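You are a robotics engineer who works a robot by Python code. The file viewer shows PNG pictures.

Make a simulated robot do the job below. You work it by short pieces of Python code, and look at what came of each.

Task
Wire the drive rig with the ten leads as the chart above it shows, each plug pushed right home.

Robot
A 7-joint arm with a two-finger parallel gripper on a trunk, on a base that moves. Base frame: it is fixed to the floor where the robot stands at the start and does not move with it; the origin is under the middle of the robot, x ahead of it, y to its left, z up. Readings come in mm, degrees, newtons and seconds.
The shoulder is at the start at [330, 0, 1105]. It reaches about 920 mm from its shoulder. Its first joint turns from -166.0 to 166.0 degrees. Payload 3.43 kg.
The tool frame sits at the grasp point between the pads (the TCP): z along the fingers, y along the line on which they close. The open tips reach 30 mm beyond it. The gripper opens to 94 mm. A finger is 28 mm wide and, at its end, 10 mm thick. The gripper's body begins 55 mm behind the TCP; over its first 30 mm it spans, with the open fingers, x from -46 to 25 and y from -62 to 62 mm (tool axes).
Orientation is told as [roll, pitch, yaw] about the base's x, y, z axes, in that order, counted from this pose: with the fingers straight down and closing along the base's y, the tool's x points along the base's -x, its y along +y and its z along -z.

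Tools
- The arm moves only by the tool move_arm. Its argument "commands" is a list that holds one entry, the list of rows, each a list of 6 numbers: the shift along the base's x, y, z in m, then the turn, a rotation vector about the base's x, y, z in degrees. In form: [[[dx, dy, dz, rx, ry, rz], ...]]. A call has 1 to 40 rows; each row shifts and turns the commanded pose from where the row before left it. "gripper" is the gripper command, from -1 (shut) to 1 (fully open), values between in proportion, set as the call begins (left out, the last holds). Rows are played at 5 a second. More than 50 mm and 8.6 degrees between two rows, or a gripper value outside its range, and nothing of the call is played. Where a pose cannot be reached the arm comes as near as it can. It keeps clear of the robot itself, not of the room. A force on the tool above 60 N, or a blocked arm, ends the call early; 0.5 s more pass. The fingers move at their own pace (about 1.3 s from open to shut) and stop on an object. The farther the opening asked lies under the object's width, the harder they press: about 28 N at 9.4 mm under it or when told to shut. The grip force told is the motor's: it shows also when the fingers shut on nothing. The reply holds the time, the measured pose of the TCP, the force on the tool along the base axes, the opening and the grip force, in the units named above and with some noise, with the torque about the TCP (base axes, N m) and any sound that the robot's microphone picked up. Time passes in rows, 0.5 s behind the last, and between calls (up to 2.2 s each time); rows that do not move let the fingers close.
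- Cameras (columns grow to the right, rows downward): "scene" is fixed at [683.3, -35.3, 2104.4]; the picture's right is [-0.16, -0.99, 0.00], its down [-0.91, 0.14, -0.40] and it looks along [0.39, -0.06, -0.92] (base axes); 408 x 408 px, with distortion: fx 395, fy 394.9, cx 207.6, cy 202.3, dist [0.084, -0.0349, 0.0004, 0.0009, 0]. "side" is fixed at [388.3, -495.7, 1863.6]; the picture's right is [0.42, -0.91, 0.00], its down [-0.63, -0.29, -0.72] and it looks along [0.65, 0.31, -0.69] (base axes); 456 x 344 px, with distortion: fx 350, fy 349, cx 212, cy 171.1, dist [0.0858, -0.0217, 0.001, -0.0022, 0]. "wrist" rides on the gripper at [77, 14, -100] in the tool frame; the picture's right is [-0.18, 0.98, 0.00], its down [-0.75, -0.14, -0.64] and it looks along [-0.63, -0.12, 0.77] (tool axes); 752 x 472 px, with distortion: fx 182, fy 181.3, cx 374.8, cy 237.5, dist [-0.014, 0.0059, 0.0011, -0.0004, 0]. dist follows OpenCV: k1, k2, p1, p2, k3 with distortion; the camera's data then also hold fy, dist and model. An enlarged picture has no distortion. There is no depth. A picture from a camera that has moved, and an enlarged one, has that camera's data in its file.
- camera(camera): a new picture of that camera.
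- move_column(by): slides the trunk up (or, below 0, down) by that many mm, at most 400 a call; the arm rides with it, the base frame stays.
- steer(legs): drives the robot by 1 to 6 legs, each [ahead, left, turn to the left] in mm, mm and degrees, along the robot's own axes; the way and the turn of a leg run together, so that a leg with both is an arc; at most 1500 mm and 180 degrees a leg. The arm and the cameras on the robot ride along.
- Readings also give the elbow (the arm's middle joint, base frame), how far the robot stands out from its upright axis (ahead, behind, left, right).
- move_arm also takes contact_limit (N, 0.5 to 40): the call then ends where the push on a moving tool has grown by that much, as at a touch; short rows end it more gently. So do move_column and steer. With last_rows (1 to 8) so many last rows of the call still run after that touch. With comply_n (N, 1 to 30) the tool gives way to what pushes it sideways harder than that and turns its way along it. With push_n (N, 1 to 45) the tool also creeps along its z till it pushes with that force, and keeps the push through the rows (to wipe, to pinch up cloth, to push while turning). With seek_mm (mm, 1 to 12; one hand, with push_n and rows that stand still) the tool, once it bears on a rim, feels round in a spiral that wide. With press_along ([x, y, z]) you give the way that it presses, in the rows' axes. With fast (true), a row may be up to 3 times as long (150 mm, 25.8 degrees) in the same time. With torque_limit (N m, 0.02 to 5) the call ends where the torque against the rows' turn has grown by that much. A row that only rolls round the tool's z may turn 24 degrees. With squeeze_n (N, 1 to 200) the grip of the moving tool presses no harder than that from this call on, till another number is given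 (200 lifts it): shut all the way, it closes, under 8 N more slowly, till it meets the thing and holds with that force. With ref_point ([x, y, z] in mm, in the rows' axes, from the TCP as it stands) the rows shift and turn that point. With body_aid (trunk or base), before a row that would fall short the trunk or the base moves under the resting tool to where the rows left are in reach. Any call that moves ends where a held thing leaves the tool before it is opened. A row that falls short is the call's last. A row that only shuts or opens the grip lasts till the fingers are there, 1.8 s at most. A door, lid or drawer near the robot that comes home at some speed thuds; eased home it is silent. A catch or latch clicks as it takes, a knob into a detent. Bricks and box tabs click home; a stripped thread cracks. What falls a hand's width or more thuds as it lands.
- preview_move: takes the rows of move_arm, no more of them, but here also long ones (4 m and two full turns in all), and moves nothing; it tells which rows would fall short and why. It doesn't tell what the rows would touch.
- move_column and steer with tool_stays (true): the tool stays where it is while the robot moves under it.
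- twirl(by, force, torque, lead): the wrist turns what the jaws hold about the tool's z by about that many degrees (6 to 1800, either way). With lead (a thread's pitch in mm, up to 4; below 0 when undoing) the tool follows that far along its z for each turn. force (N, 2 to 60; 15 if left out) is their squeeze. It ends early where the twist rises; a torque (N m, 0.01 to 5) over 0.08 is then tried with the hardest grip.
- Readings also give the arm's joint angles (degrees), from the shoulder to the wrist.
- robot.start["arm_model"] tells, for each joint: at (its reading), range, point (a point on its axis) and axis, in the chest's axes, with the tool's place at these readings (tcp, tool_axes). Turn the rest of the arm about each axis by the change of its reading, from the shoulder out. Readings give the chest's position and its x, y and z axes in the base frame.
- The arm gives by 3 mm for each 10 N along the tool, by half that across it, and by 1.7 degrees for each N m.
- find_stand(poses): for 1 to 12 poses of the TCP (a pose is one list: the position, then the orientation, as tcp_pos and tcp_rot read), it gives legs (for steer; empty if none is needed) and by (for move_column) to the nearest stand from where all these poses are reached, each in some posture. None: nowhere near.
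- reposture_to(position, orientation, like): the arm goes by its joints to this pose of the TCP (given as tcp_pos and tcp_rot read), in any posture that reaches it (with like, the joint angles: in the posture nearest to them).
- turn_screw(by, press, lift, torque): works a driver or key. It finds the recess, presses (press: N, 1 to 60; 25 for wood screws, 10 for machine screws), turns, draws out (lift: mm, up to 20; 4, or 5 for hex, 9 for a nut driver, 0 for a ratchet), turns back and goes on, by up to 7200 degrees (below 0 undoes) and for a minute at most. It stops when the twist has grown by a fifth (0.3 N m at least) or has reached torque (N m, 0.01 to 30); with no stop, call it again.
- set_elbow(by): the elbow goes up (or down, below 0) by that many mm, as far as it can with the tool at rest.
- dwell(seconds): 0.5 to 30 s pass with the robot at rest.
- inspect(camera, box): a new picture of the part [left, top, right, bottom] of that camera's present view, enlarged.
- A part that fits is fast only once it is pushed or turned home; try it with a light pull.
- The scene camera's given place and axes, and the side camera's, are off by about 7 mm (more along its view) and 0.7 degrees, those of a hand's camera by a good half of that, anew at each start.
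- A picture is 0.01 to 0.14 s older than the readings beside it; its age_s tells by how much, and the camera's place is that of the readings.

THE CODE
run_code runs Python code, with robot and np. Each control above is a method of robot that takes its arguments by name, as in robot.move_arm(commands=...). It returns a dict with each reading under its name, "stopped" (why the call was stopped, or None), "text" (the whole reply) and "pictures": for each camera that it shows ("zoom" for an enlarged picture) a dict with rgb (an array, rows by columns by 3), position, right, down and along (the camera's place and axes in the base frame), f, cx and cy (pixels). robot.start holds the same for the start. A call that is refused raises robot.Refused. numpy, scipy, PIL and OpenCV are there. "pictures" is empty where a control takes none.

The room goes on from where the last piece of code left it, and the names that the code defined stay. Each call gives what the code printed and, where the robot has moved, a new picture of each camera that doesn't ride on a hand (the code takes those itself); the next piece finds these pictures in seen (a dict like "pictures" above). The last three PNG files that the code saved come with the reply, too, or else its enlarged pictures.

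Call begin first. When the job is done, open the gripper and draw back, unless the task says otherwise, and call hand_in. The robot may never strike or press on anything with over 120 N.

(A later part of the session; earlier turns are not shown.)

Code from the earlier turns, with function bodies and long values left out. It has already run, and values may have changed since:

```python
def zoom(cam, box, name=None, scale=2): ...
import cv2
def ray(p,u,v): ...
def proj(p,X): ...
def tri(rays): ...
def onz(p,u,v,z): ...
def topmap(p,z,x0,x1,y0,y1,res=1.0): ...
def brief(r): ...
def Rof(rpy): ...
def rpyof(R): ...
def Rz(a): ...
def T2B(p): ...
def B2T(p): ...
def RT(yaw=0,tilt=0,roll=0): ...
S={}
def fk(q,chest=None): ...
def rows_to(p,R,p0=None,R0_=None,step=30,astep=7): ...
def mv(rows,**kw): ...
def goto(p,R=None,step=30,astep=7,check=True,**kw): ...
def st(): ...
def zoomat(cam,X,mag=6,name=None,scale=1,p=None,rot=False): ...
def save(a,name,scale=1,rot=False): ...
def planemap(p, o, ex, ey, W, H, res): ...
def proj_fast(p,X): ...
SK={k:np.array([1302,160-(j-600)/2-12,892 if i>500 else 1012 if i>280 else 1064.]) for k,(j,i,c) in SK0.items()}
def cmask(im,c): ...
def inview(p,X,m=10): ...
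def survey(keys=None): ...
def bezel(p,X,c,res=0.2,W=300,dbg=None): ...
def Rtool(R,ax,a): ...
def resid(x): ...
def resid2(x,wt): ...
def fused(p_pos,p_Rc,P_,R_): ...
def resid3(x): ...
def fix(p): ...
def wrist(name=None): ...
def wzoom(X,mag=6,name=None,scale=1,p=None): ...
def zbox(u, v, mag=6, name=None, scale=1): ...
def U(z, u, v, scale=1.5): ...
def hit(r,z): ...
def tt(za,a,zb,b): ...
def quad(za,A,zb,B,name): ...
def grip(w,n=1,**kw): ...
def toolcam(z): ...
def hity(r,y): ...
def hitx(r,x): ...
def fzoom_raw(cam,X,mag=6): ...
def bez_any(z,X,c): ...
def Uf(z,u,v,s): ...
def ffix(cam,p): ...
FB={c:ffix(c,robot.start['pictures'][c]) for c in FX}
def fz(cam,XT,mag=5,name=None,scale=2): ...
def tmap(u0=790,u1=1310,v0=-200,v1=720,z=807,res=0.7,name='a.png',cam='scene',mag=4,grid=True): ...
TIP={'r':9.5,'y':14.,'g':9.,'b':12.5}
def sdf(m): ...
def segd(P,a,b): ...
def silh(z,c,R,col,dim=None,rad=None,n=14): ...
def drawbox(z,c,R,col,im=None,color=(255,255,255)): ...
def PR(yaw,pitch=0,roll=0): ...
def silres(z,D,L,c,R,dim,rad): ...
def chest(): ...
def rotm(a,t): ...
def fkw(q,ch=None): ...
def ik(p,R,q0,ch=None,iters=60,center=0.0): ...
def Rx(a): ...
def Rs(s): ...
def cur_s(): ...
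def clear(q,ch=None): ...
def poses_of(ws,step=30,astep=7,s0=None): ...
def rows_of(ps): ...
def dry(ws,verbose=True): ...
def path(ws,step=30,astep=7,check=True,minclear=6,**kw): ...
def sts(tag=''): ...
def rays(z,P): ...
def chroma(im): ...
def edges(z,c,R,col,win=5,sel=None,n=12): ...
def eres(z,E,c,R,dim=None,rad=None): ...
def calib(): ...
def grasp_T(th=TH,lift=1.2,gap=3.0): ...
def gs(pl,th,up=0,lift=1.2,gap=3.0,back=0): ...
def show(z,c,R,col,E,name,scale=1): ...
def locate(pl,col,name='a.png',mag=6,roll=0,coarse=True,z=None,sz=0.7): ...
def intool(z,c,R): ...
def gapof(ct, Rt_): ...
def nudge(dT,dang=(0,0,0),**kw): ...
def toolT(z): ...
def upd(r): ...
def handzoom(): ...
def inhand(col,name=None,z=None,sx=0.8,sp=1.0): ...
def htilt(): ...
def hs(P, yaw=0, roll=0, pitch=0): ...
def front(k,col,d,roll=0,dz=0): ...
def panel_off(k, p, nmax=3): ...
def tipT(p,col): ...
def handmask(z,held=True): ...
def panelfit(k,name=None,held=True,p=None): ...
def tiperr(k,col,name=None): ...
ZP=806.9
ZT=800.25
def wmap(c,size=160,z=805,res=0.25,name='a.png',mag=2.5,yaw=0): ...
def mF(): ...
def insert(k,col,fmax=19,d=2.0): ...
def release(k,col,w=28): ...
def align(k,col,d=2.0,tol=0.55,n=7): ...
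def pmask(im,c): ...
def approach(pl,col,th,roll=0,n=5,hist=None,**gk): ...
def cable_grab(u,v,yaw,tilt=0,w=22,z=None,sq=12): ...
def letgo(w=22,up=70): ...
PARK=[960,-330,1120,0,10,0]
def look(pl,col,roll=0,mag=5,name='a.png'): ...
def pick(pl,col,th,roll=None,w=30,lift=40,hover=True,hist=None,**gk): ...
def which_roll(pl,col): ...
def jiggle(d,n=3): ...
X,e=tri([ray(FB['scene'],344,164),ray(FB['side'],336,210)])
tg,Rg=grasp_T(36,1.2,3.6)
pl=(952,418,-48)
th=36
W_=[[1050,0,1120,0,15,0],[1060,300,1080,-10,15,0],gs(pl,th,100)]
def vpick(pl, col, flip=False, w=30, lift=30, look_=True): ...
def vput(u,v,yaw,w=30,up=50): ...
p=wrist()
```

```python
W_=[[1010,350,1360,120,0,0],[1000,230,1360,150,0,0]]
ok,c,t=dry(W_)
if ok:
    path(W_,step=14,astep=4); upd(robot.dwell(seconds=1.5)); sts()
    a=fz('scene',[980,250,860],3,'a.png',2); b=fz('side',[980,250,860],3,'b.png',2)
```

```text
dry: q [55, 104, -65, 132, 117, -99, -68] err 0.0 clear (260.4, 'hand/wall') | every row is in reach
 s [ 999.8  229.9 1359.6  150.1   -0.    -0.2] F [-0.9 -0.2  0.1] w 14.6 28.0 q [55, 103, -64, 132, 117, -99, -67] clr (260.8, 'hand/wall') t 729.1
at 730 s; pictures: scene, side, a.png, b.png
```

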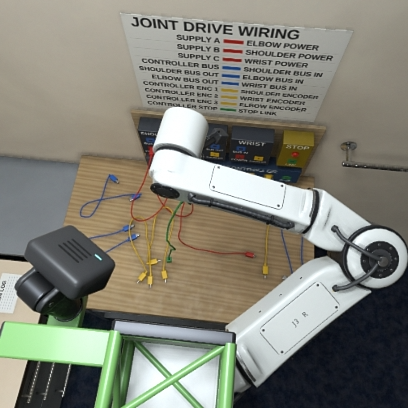

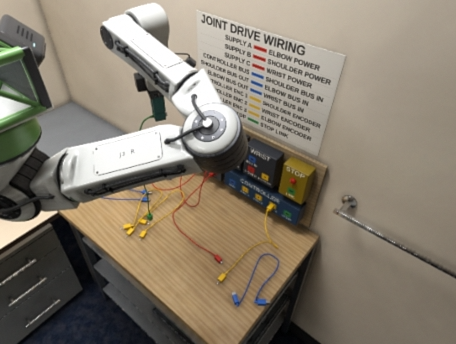

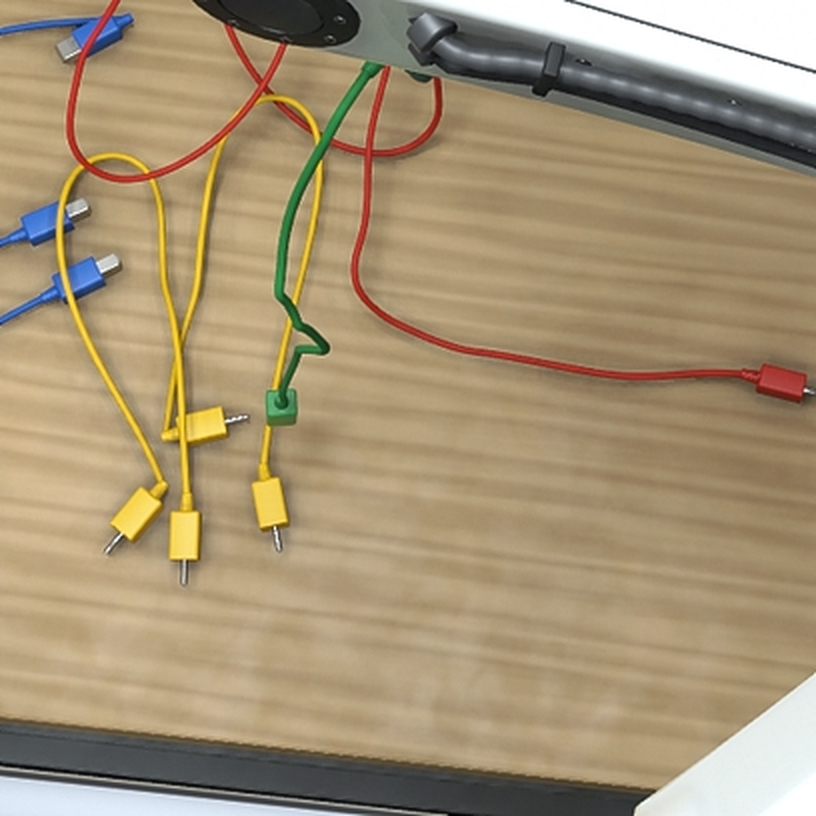

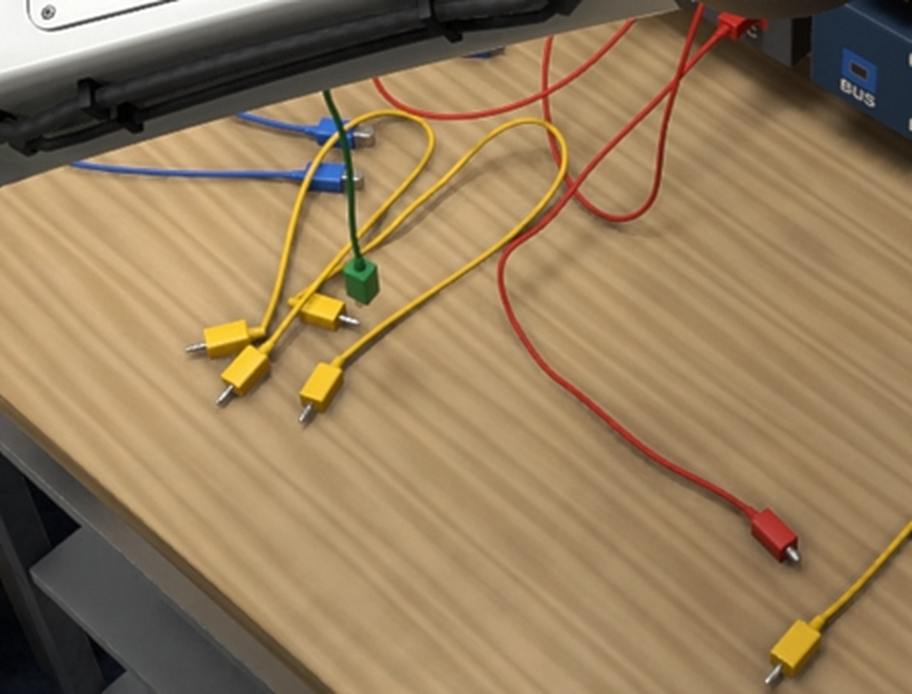

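```python
X,e=tri([Uf(a,282,407,2),Uf(b,362,281,2)]); X=B2T(X); print(X,e)
drop=X[2]-22-ZT-6
path([[985,120,1360,165,0,0]],step=12,astep=4); upd(robot.dwell(seconds=1))
upd(robot.move_column(by=-float(round(drop)))); sts()
z0=cur_s()[2]
path([[1080,70,z0-45,175,0,0],[1180,20,z0-105,185,0,0]],step=12,astep=4); sts()
upd(robot.move_column(by=-float(round(B2T(S['r']['chest position'])[2]-1225)))); sts()
vput(1170,60,195)
path([[1100,-50,1000,100,10,0],PARK]); tmap()
```

```text
[970.14 314.6  880.28] [0.28, 0.28]
 s [ 985.   118.5 1308.   165.2   -0.2   -0. ] F [0.6 0.6 0.1] w 14.6 28.2 q [72, 103, -64, 134, 117, -99, -98] clr (262.2, 'hand/wall') t 736.7
 s [1179.7   19.8 1200.9  184.7    0.3   -0. ] F [ 0.1 -0.1  0.6] w 14.6 27.9 q [57, 94, -84, 94, 95, -96, -148] clr (58.3, 'hand/wall') t 741.4
 s [1181.2   20.  1087.3  184.7    0.3   -0. ] F [-0.3  0.  -0.2] w 14.6 28.0 q [57, 94, -84, 94, 95, -96, -148] clr (57.6, 'hand/wall') t 743.5
  >> stopped in row 5: the force on the tool changed by as much as was asked; the commanded pose now lies on the row's line, as far along as the tool got
STOP: stopped in row 5: the force on the tool changed by as much as was asked; the commanded pose now lies on the row's line, as far along as the tool got
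put s [1171.    62.   831.3  195.1   -0.1    0.1] F [-0.1 -0.1  0.8] w 14.6 28.2 q [54, 74, -103, 91, 73, -78, -154] clr (14.9, 'hand/rig') t 749.2
at 757 s; pictures: scene, side, a.png
```

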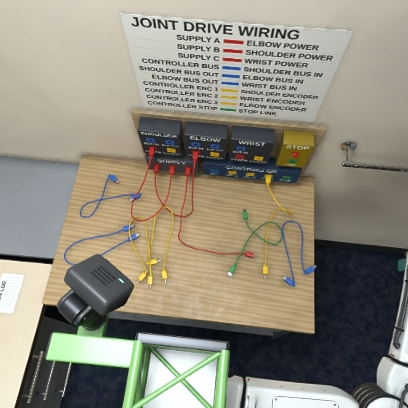

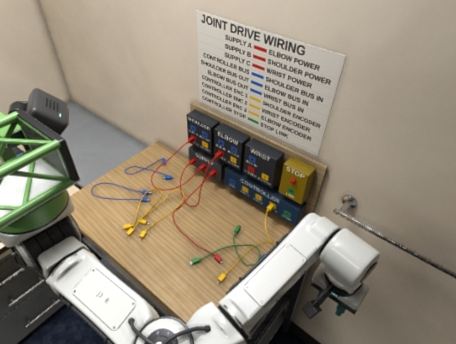

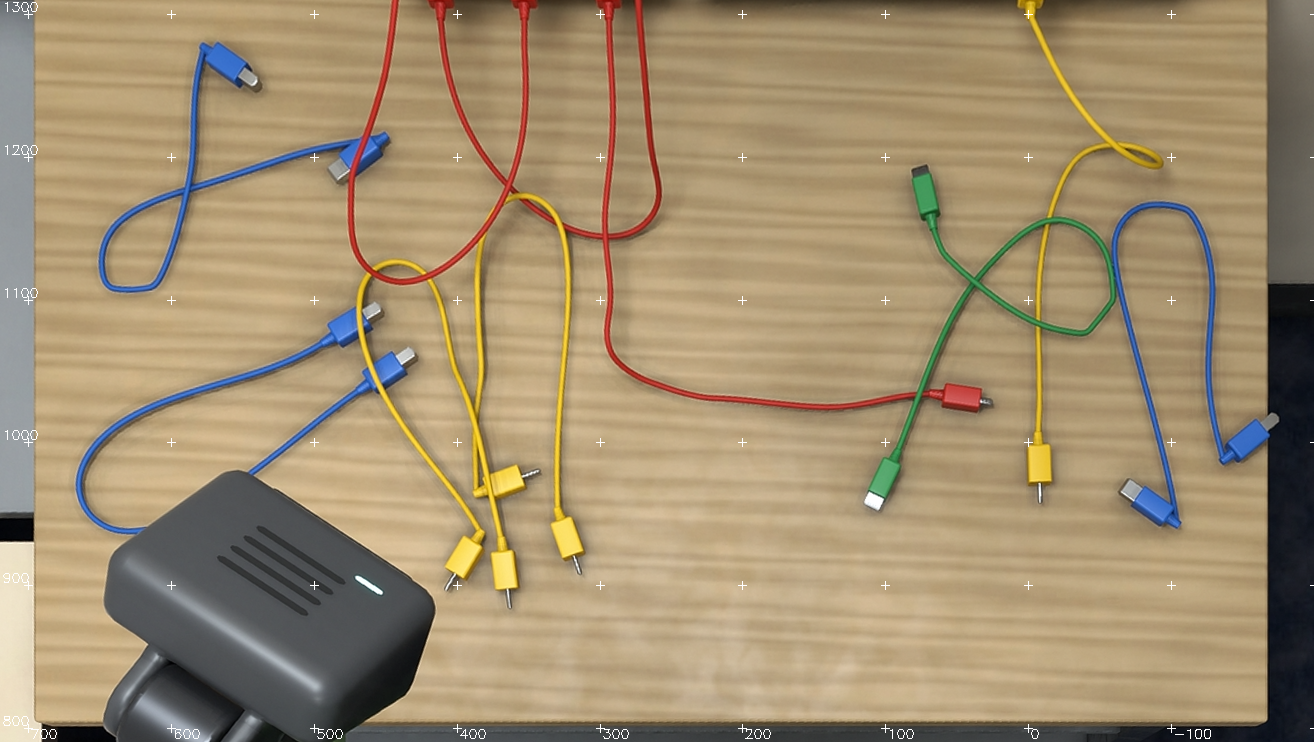

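```python
a=fz('scene',[1280,-50,1053],6,'c.png',2); b=fz('side',[1280,-50,1053],6,None,2)
def redblob(z):
    m=pmask(z['rgb'],'r').astype(np.uint8); n,l,stt,cen=cv2.connectedComponentsWithStats(m); H,W=m.shape
    i=1+np.argmin([np.linalg.norm(c-[W/2,H/2]) if s[4]>200 else 1e9 for c,s in zip(cen[1:],stt[1:])]); return cen[i],stt[i]
ca,sa=redblob(a); cb,sb=redblob(b); X,e=tri([ray(a,*ca),ray(b,*cb)]); print(B2T(X),e,sa,sb)
pl=(1173,72,14); th=38
path([[1050,0,1050,10,25,0],gs(pl,th,100)])
pl=pick(pl,'g',th,roll=90,lift=40)
```

```text
[1289.98  -49.66 1053.87] [0.26, 0.26] [185 173  40  29 886] [223 145  34  33 853]
look [1174.85   72.32   15.95  806.56] [0.36, 62.0, 0.263] -> [1173.25   72.14]
look [1173.93   72.25   16.8   807.36] [0.3, 62.0, 0.139] -> [1173.     72.09]
plug [1176.15   73.32   17.13  807.94] [0.27, 57.0, 0.134] gap/lift/y [3.29, 6.86, -0.29] corr [-0.25 -0.19 -6.58] -0.4
plug [1172.98   72.93   17.49  808.11] [0.33, 58.0, 0.186] gap/lift/y [2.16, 0.76, 0.36] corr [-1.53  0.05 -0.49] -0.3
plug [1175.73   72.07   17.4   807.71] [0.31, 56.0, 0.159] gap/lift/y [4.43, 0.17, 0.29] corr [0.68 0.63 0.11] -0.2
closed s [1155.4   65.3  834.5   16.9   37.8    0.1] F [ 0.5 -0.5  0.8] w 12.9 28.3 q [80, 54, -105, 111, 37, -55, 23] clr (40.9, 'hand/table') t 769.1
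inhand [-0.05 -0.06 33.29 37.21] d [ 0.63 -0.06  0.04 -0.62] n 44 good 27 gap 3.83
at 771 s; pictures: scene, side, c.png, a.png, b.png
```

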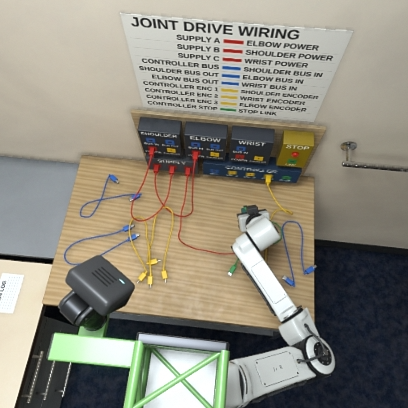

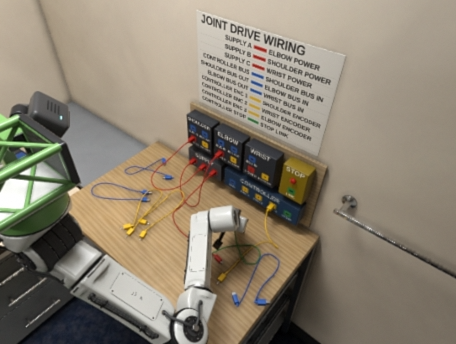

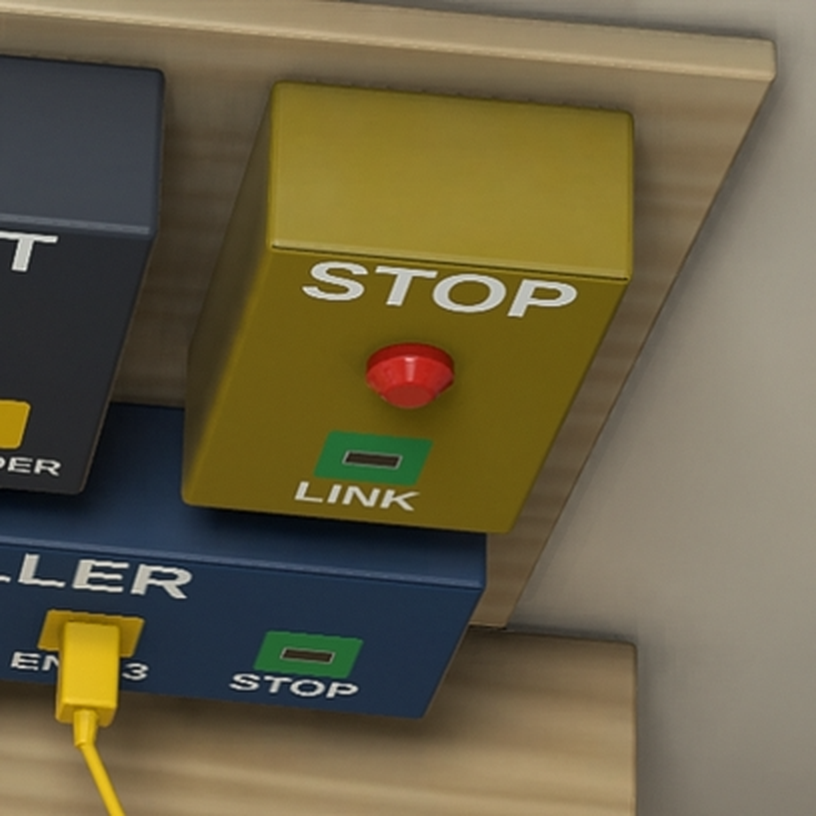

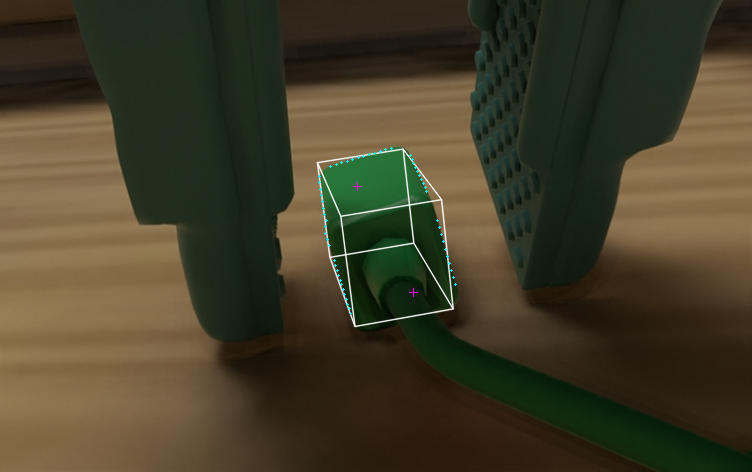

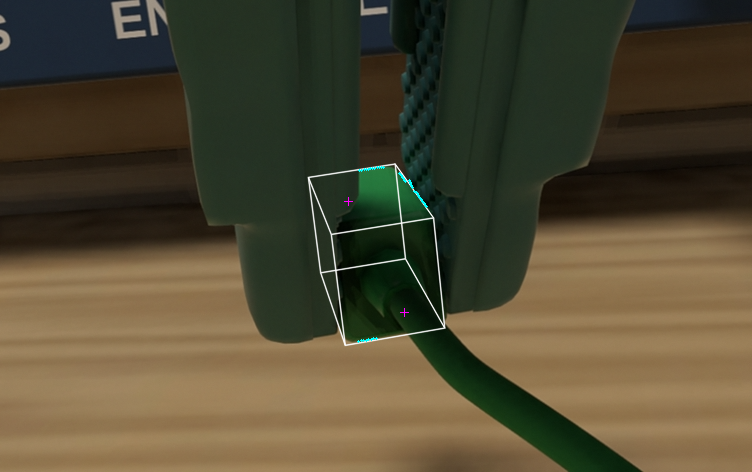

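```python
path([hs([1190,20,920],5),hs([1225,-54,915],0),front('stop','g',18)],step=14,astep=5); upd(robot.dwell(seconds=0.5)); sts(); wrist('c.png')
ok=insert('stop','g')
if ok:
    release('stop','g')
    s=cur_s(); path([s+[-70,0,90,0,0,0],PARK]); tmap()
```

```text
s [1232.9  -56.1  917.     0.1   37.2   -0.2] F [-0.7 -0.2  0.2] w 12.9 27.8 q [71, 63, -90, 96, 46, -60, 29] clr (58.4, 'hand/rig') t 774.8
  tip err [-17.22  -2.84   1.33] ang [ 0.  -0.  89.8] camcorr [ 0.12 -0.17 -0.66] (40, 16, 24) F [-0.  -0.2 -0.2]
  tip err [-2.1   0.26  0.43] ang [-0.  -0.  89.8] camcorr [ 0.13 -0.52  0.23] (29, 12, 17) F [ 0.2 -0.5 -0.4]
  tip err [-0.56  1.09 -0.55] ang [ 0.  -0.  89.8] camcorr [ 0.33 -0.14  0.1 ] (28, 12, 16) F [0.1 0.  0. ]
  tip err [1.38 0.73 0.65] ang [ 0.   0.  89.8] camcorr [ 0.6  -0.31 -0.24] (27, 12, 15) F [-0.1 -0.2  0.2]
  tip err [3.68 0.89 0.21] ang [ 0.  -0.2 89.8] camcorr [ 0.01  0.59 -0.75] (25, 12, 13) F [-1.2 -0.3 -1.5]
  tip err [5.31 0.3  0.32] ang [ 0.  -0.2 89.7] camcorr [ 0.16 -0.22 -0.15] (24, 12, 12) F [-4.1  0.  -0.2]
  tip err [7.42 0.07 0.03] ang [-0.  -0.5 89.8] camcorr [ 0.03  0.2  -0.22] (22, 12, 10) F [-8.9 -0.3  0.9]
  tip err [10.34  0.04  0.02] ang [ 0.  -0.4 89.7] camcorr [ 0.14 -0.23 -0.15] (21, 12, 9) F [-9.1 -0.4  1.5]
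  >> heard: snap
  tip err [11.96 -0.03 -0.19] ang [-0.  -0.6 89.8] camcorr [-0.29  0.46 -0.64] (19, 12, 7) F [-10.4   0.8  -0.1]
  tip err [11.89 -0.3  -0.03] ang [ 0.2 -0.9 89.9] camcorr [-0.01  0.55 -0.42] (19, 12, 7) F [-17.    2.2   1.2]
  tip err [11.76 -0.39 -0.07] ang [ 0.  -1.  89.9] camcorr [ 0.04  0.44 -0.52] (19, 12, 7) F [-20.    1.6   1.2]
snapped True depth 11.8 of 9.0
at 797 s; pictures: scene, side, c.png, b.png, a.png
```

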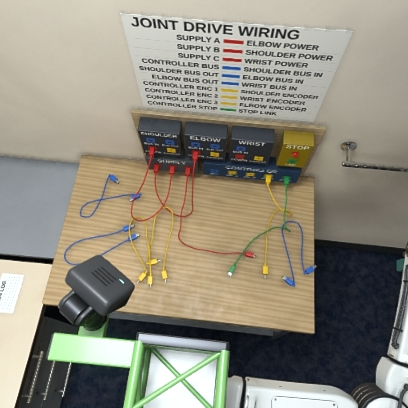

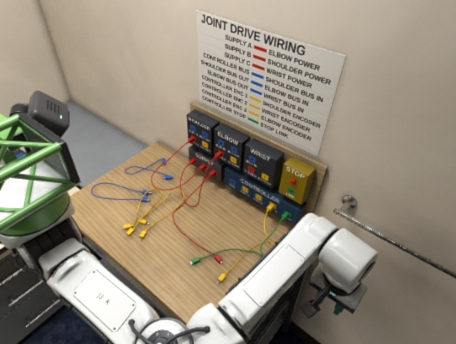

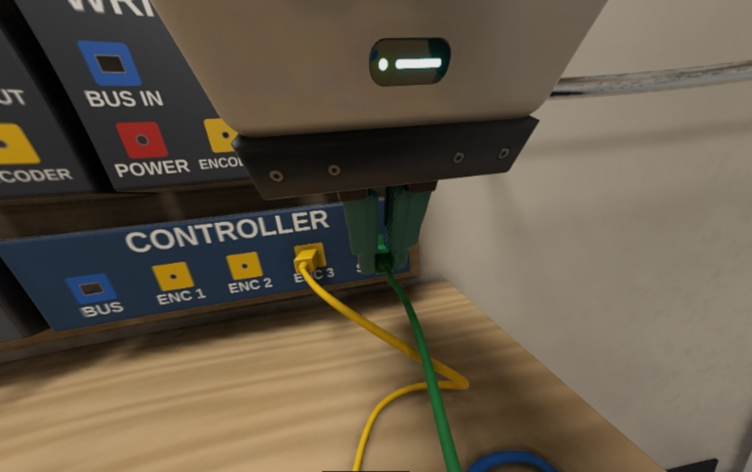

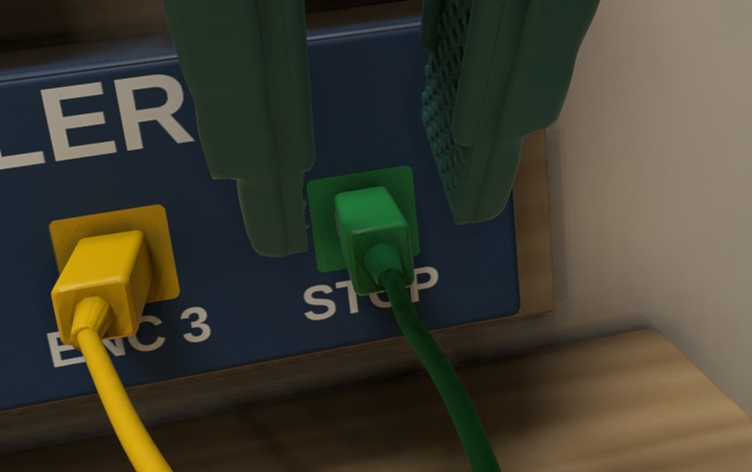

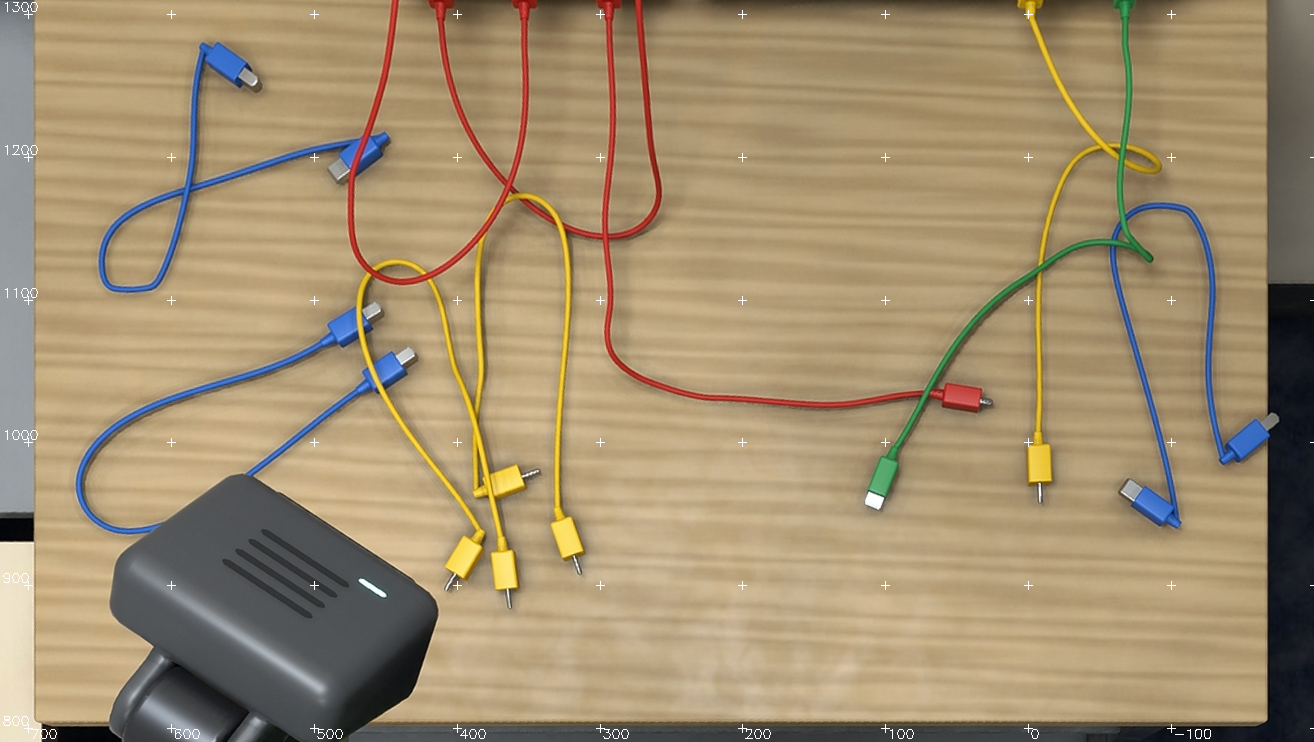

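```python
TIP['g']=10.0
pl=(973,102,160); th=38
path([[980,-100,1020,80,25,0],gs(pl,th,100)])
pl=pick(pl,'g',th,roll=90,lift=40,gap=4.5)
W_=[hs([980,80,930],110),hs([1080,0,1000],45),hs([1190,-45,1004],0),front('link','g',22)]
dry(W_)
path(W_,step=14,astep=5); upd(robot.dwell(seconds=0.5)); sts(); wrist('c.png')
```

```text
look [974.8  102.16 158.8  807.76] [0.12, 61.0, 0.033] -> [974.94 102.09]
look [972.81 103.51 158.94 806.45] [0.24, 62.0, 0.127] -> [975.14 102.27]
plug [976.01 102.7  156.88 808.74] [0.25, 63.0, 0.136] gap/lift/y [4.79, 8.44, 0.04] corr [-0.46 -0.17 -8.13] -0.6
plug [977.49 101.56 155.62 808.79] [0.28, 59.0, 0.104] gap/lift/y [5.22, 0.35, -0.89] corr [-0.52  0.69 -0.05] -1.0
closed s [994.9  94.7 833.9 158.8  37.6  -0.2] F [-0.2 -0.6 -0.1] w 12.8 28.2 q [62, 74, -106, 101, 104, -95, -117] clr (40.3, 'hand/table') t 809.6
inhand [-1.09  0.04 33.01 35.71] d [-0.01  0.04 -0.86 -2.35] n 47 good 35 gap 4.22
dry: q [72, 81, -90, 104, 61, -62, 37] err 0.0 clear (54.4, 'hand/button') | every row is in reach
 s [1227.   -49.6 1028.7    0.2   35.8    0.1] F [ 0.  -0.1 -0.6] w 12.8 27.5 q [72, 89, -98, 104, 64, -54, 41] clr (56.1, 'hand/button') t 819.8
at 820 s; pictures: scene, side, a.png, b.png, c.png
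```

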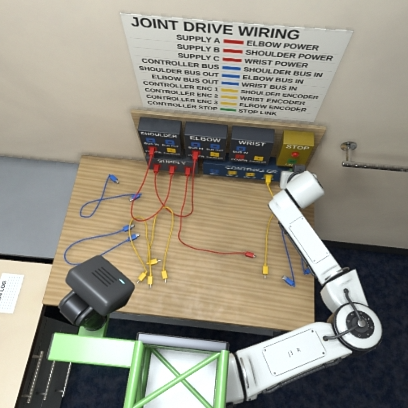

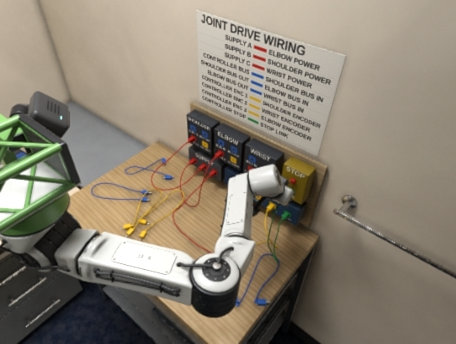

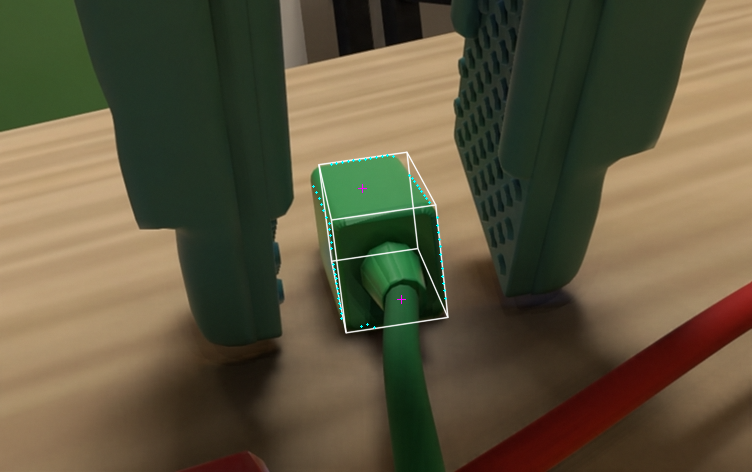

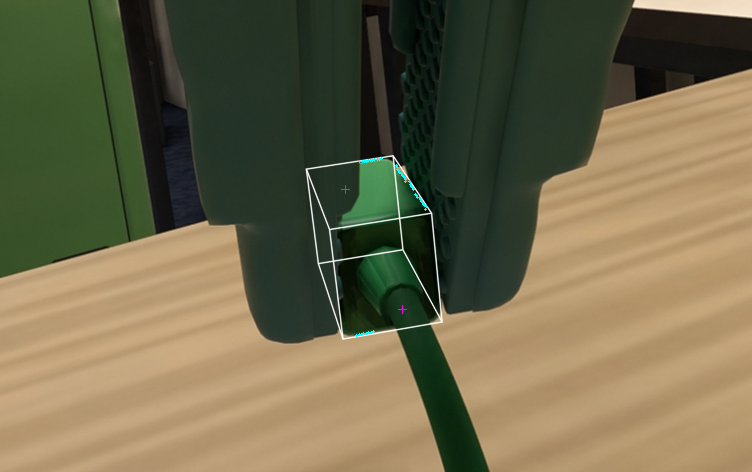

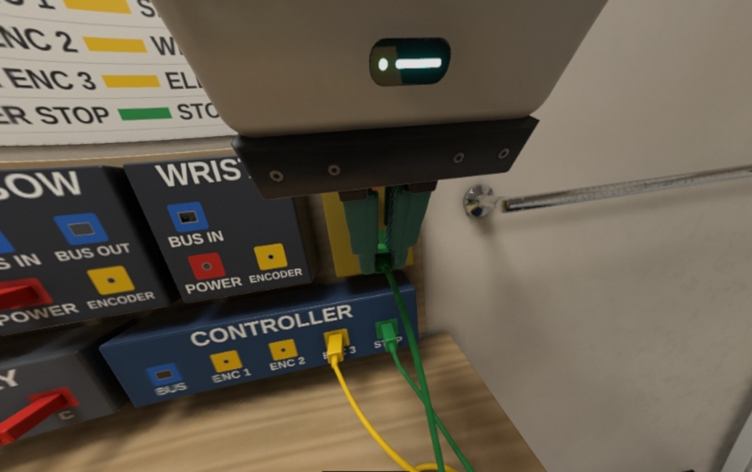

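```python
ok=insert('link','g')
print(ok)
print(cur_s())
```

```text
tip err [-22.1    0.5   -0.54] ang [ 0.3  0.1 90. ] camcorr [0.06 0.65 0.3 ] (48, 24, 22) F [-0.  -0.1  0.1]
  tip err [-4.15 -0.84 -0.42] ang [ 0.3  0.2 90. ] camcorr [ 0.31  0.13 -0.27] (48, 24, 24) F [ 0.5 -0.3  0.1]
  tip err [-2.48 -1.06  0.35] ang [ 0.2  0.1 90.1] camcorr [ 0.81 -0.28  0.05] (48, 24, 22) F [ 0.1 -0.1 -0.1]
  tip err [-2.05  0.07 -0.04] ang [ 0.3  0.1 90.1] camcorr [ 0.21  0.51 -1.01] (48, 22, 24) F [-0.   0.1 -0.2]
  tip err [-0.22 -0.2  -0.79] ang [ 0.3  0.1 90.1] camcorr [ 0.8  -0.17 -0.54] (48, 24, 24) F [-0.1  0.2 -0.2]
  tip err [ 2.49  0.17 -0.19] ang [ 0.4  0.1 90.1] camcorr [ 0.18 -0.18 -0.36] (48, 24, 24) F [-0.5  0.1  0.5]
  tip err [ 3.72 -0.13 -0.01] ang [ 0.3  0.1 90. ] camcorr [1.32 0.13 0.23] (48, 23, 24) F [-3.5 -0.2  1.1]
  tip err [ 5.32 -0.03 -0.2 ] ang [ 0.3 -0.3 90.1] camcorr [ 0.1  -0.63 -0.47] (48, 24, 22) F [-6.1  0.3 -0.2]
  tip err [ 6.24 -0.28 -0.11] ang [ 0.3 -0.4 90.1] camcorr [ 0.71  0.16 -0.3 ] (48, 24, 24) F [-9.3  0.9  0.3]
  tip err [ 7.15 -0.24 -0.02] ang [ 0.3 -0.6 90. ] camcorr [ 0.52 -0.32  0.47] (46, 21, 23) F [-12.    1.3   0.3]
  >> heard: snap
  tip err [10.95 -0.25 -0.05] ang [ 0.2 -0.5 90. ] camcorr [ 0.43  0.08 -0.09] (42, 18, 24) F [-12.5   0.9   2. ]
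  tip err [11.14 -0.24 -0.23] ang [ 0.2 -0.9 90.1] camcorr [ 0.38  0.16 -0.3 ] (41, 17, 24) F [-18.    1.3   1.3]
  tip err [11.03 -0.27 -0.13] ang [ 0.1 -1.1 90.1] camcorr [ 0.46  0.83 -0.25] (41, 17, 24) F [-20.8   1.2   0.4]
snapped True depth 11.0 of 10.0
True
[1260.43  -50.81 1030.9     0.13   34.6     0.08]
at 834 s; pictures: scene, side, a.png
```

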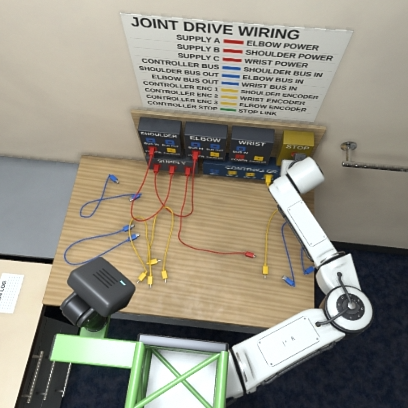

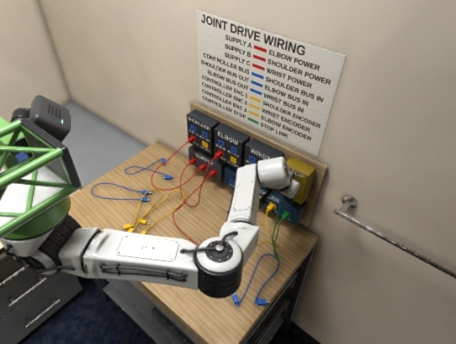

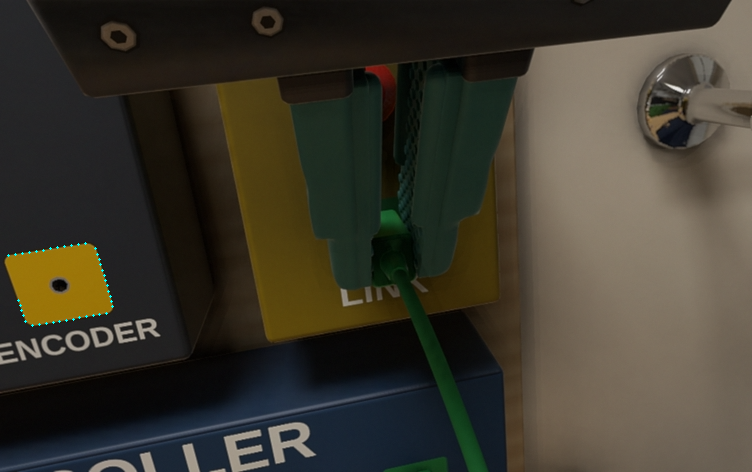

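```python
release('link','g'); s=cur_s(); path([s+[-70,0,60,0,0,0],PARK]); tmap()
import inspect as _i
```

```text
at 844 s; pictures: scene, side, b.png, a.png
```

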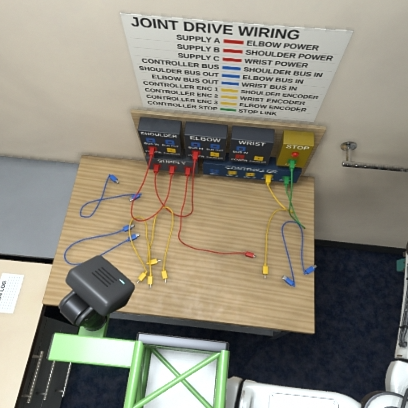

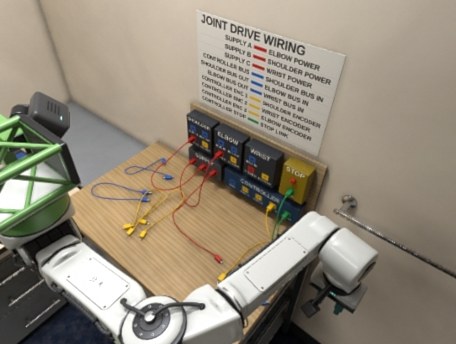

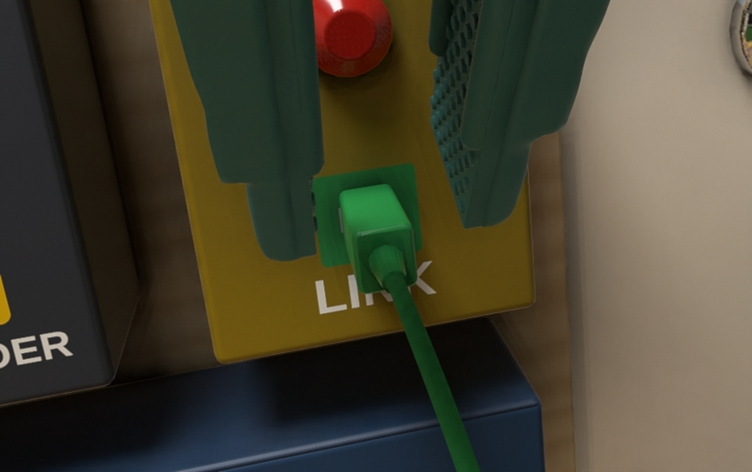

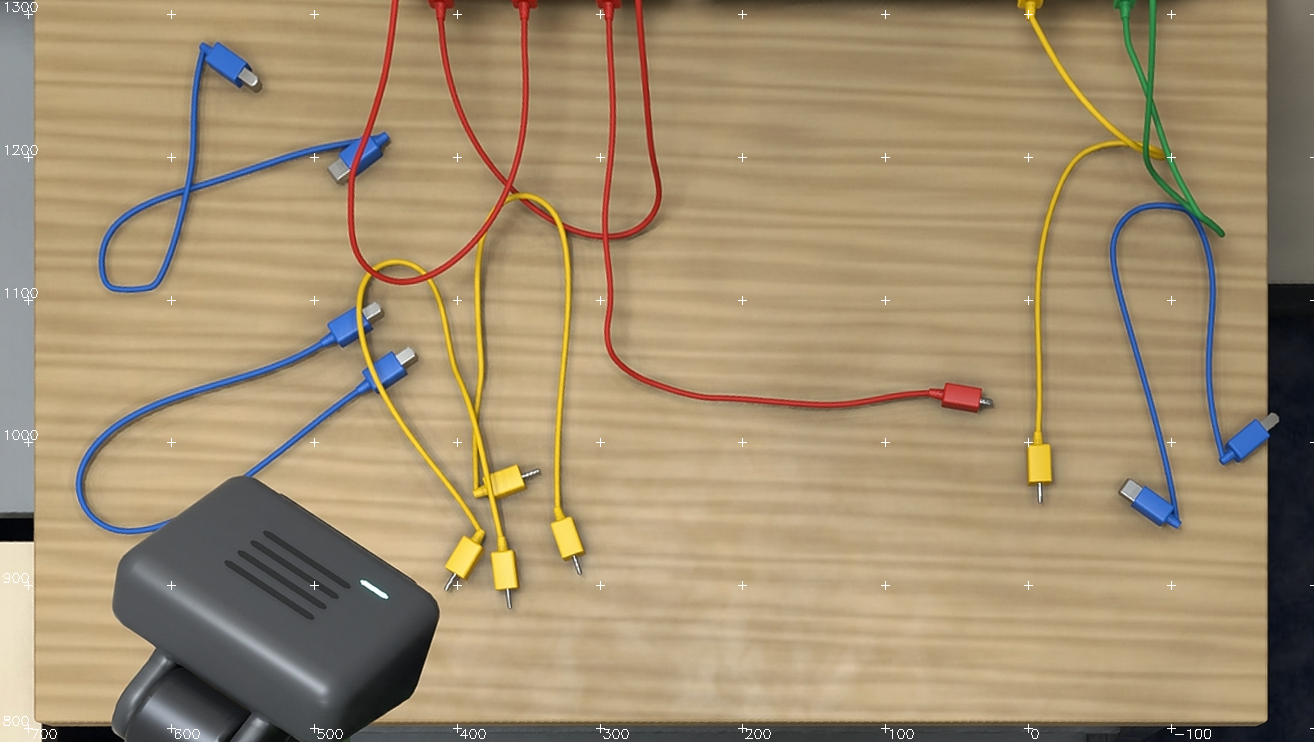

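```python
tmap(900,1060,-180,-30,res=0.2,mag=5,name='a.png')
tmap(1000,1300,400,700,res=0.35,mag=5,name='b.png')
```

```text
at 844 s; pictures: a.png, b.png
```

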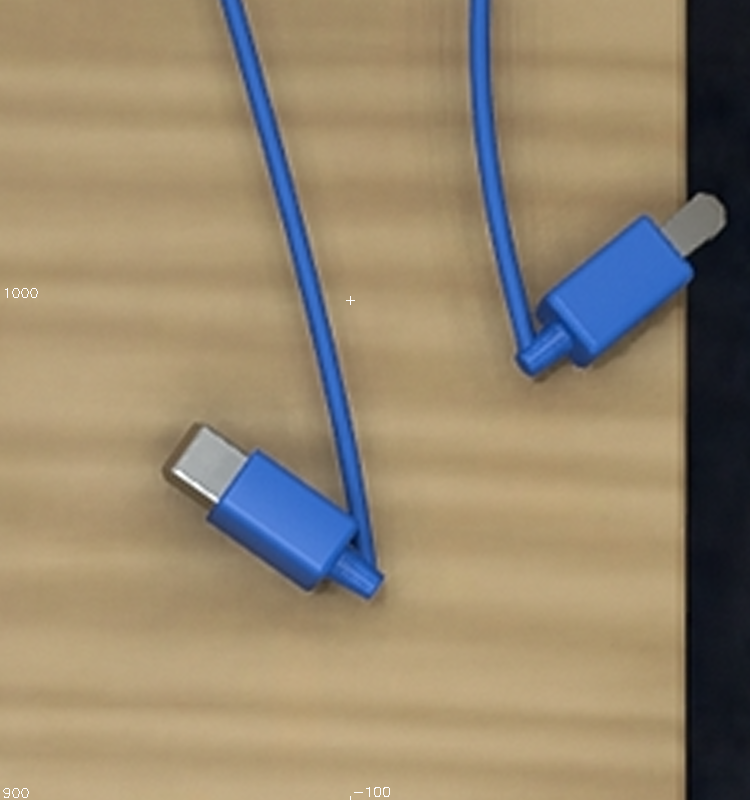

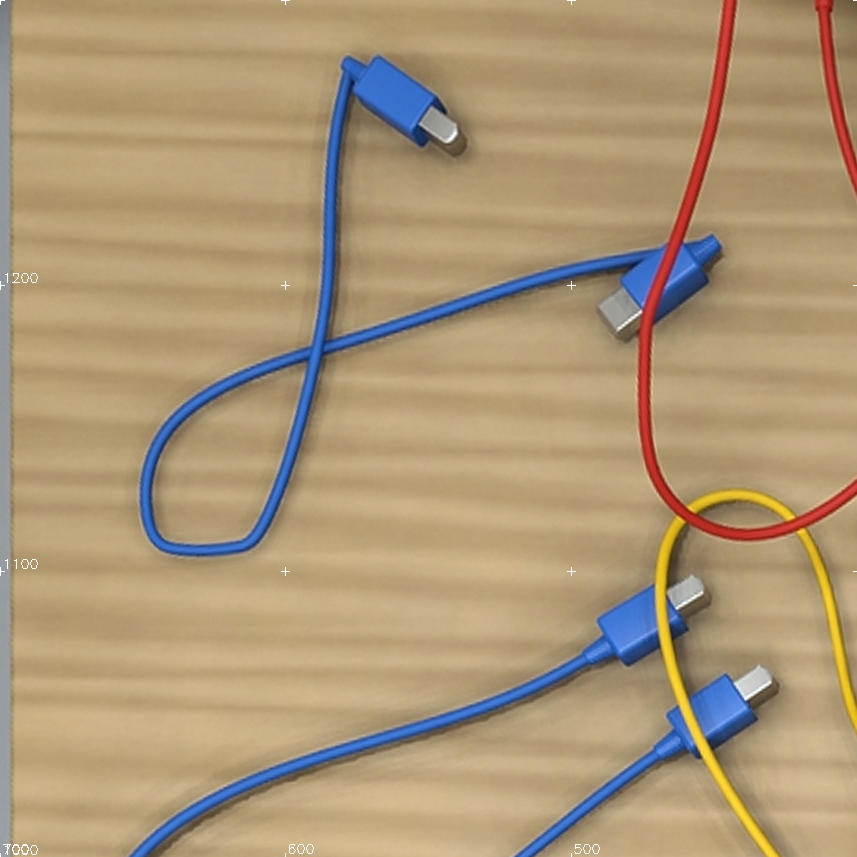

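```python
fz('side',[1270,-20,950],4,'a.png',2)
fz('side',[1270,300,950],4,'b.png',2)
```

```text
at 844 s; pictures: a.png, b.png
```

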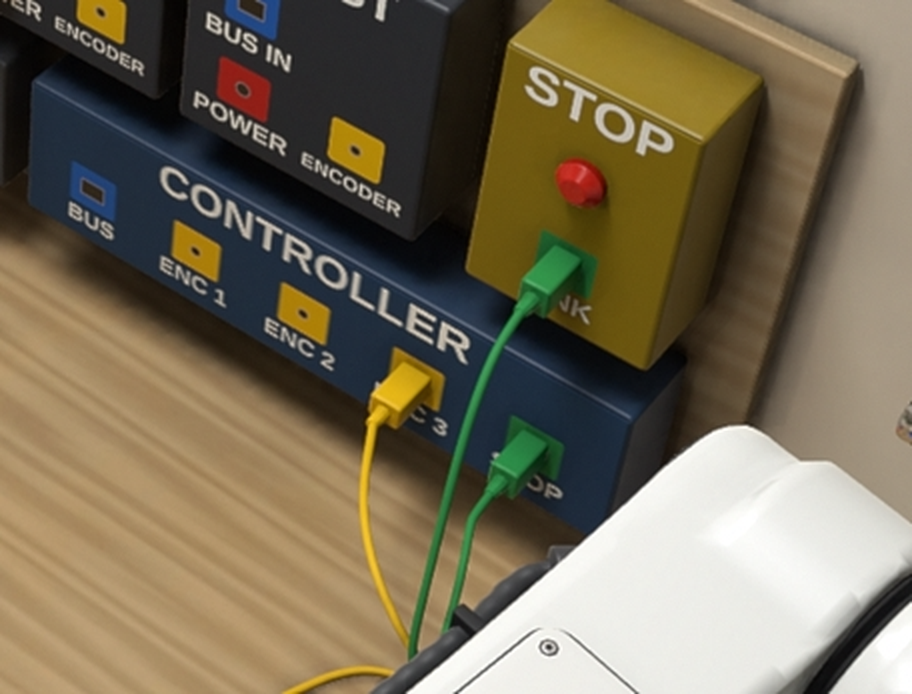

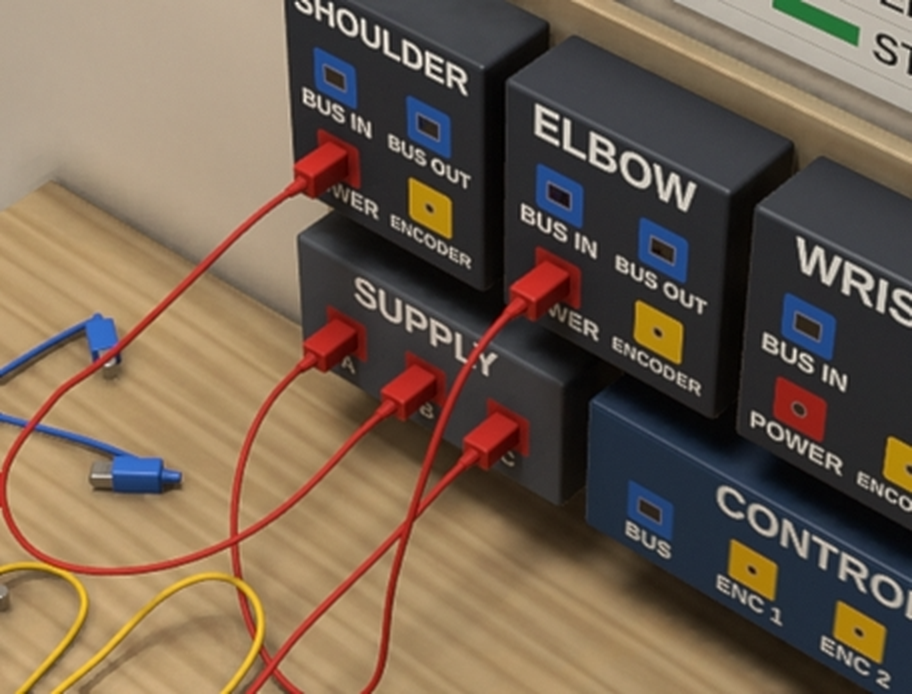

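```python
def vpose(pl,up=0,flip=0,fwd=0,lift=1.2):
    s=gs(np.r_[pl[:3],ZP],0,up,lift=lift,back=-fwd); s[3]+=flip; return s
def vpick2(pl,col,flip=0,w=26,fwd=0,lift=1.2,up=25,roll=None,look_=True):
    if abs(S['r']['grip_width']-w)>2: grip(w)
    kw=dict(flip=flip,fwd=fwd,lift=lift); pl=np.array(pl[:3],float)
    for h in (50,22):
        path([vpose(pl,h,**kw)],step=20); upd(robot.dwell(seconds=0.5))
        if look_:
            if roll is None: roll,x=which_roll(pl,col); pl0=x[:3]
            else: pl0=pl
            try:
                x,_=look(pl0,col,roll)
                if np.linalg.norm(x[:2]-pl[:2])<9: pl=x[:3]
            except RuntimeError as e: print('look:',e)
    path([vpose(pl,10,**kw)],step=8,check=False,contact_limit=4); upd(robot.dwell(seconds=0.5))
    d=vpose(pl,0,**kw)[:3]-cur_s()[:3]; r=nudge(d+[0,0,0.7],contact_limit=4)
    wzoom(T2B([pl[0],pl[1],ZP]),5,'b.png')
    if r['stopped']: raise RuntimeError('touched on the way down')
    grip(0); upd(robot.dwell(seconds=0.5)); sts('vclosed')
    if not 11.5<S['r']['grip_width']<21: raise RuntimeError('width')
    s=cur_s(); S['vz']=s[2]; S['vk']=kw; S['vpl']=pl; path([s+[0,0,up,0,0,0]],step=10,check=False); return pl
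def vput2(pl,via=(),w=28,up=50,h=25):
    s=vpose(pl,0,**S['vk']); s[2]=S['vz']
    path([*via,s+[0,0,h,0,0,0]],step=14,astep=5); path([s+[0,0,0.5,0,0,0]],step=6,contact_limit=4,check=False); sts('put')
    grip(w); s=cur_s(); path([s+[0,0,up,0,0,0]],check=False,step=15)
pl=np.array([911,366,184.])
for flip in (0,-180):
    ws=[[1020,100,1080,(184+flip)/2,0,0],[930,340,1000,184+flip,0,0],vpose(pl,60,flip,13),vpose(pl,0,flip,13)]
    dry(ws)
dry([[1020,100,1080,90,0,0],[930,340,1000,184,10,0],gs([870,362,180],33,60),gs([870,362,180],33,0)])
```

```text
dry: q [31, 76, -124, 138, 55, -79, -69] err 0.1 clear (85.2, 'hand/table') | every row is in reach
dry: q [32, 75, -124, 138, 55, -81, 110] err 0.3 clear (85.2, 'hand/table') | every row is in reach
dry: q [32, 73, -112, 122, 97, -80, -90] err 0.0 clear (51.6, 'hand/table') | every row is in reach
at 844 s; pictures: scene, side
```

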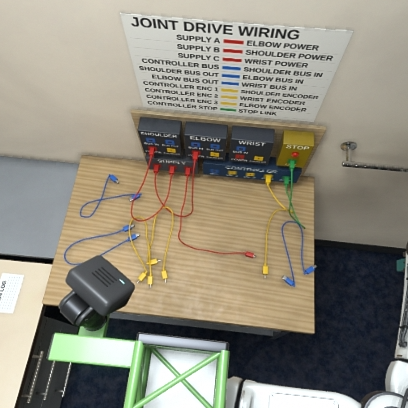

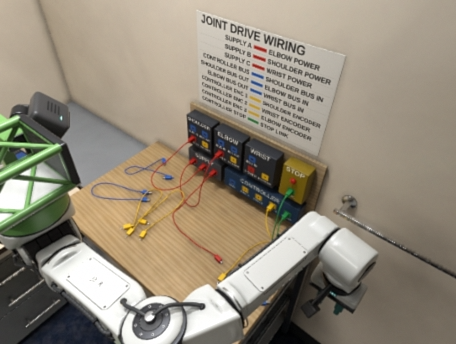

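```python
path([[1020,100,1080,90,0,0],[930,340,1000,184,0,0]])
pl=vpick2([911,366,184.],'y',fwd=13,w=26,up=12)
print(pl)
vput2([868,360,182],h=12)
wmap((910,360),180,name='a.png')
```

```text
rolls [(np.float64(0.489850072174695), 0.25, 62, 0, array([912.53, 365.02, 186.58, 811.52])), (np.float64(0.4517588319196411), 0.41, 37, 90, array([911.03, 366.47, 187.09, 807.58]))]
Traceback (most recent call last):
  File "code72", line 3, in look
    x,sc=locate(pl,col,roll=roll,mag=mag,name=name); z=S['z']; c,R=S['pose']; zp=ZP+(1.0 if roll else 0)
         ~~~~~~^^^^^^^^^^^^^^^^^^^^^^^^^^^^^^^^^^^^
  File "code30", line 31, in locate
    s=least_squares(lambda x:np.r_[eres(z,E,*pose(x)),np.full(4,(x[3]-zp)*0.06/sz)],x,loss='soft_l1',f_scale=0.06);x=s.x
  File "code30", line 31, in <lambda>
    s=least_squares(lambda x:np.r_[eres(z,E,*pose(x)),np.full(4,(x[3]-zp)*0.06/sz)],x,loss='soft_l1',f_scale=0.06);x=s.x
                                   ~~~~^^^^^^^^^^^^^^
  File "code29", line 44, in eres
    A=c+(a*(dim/2-rad))@R.T;B=c+(b*(dim/2-rad))@R.T;d=rays(z,P)
         ~^^~~~~~~~~~~
ValueError: operands could not be broadcast together with shapes (0,) (3,)
at 852 s; pictures: scene, side, 1487_zoom.png, 1489_zoom.png
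```

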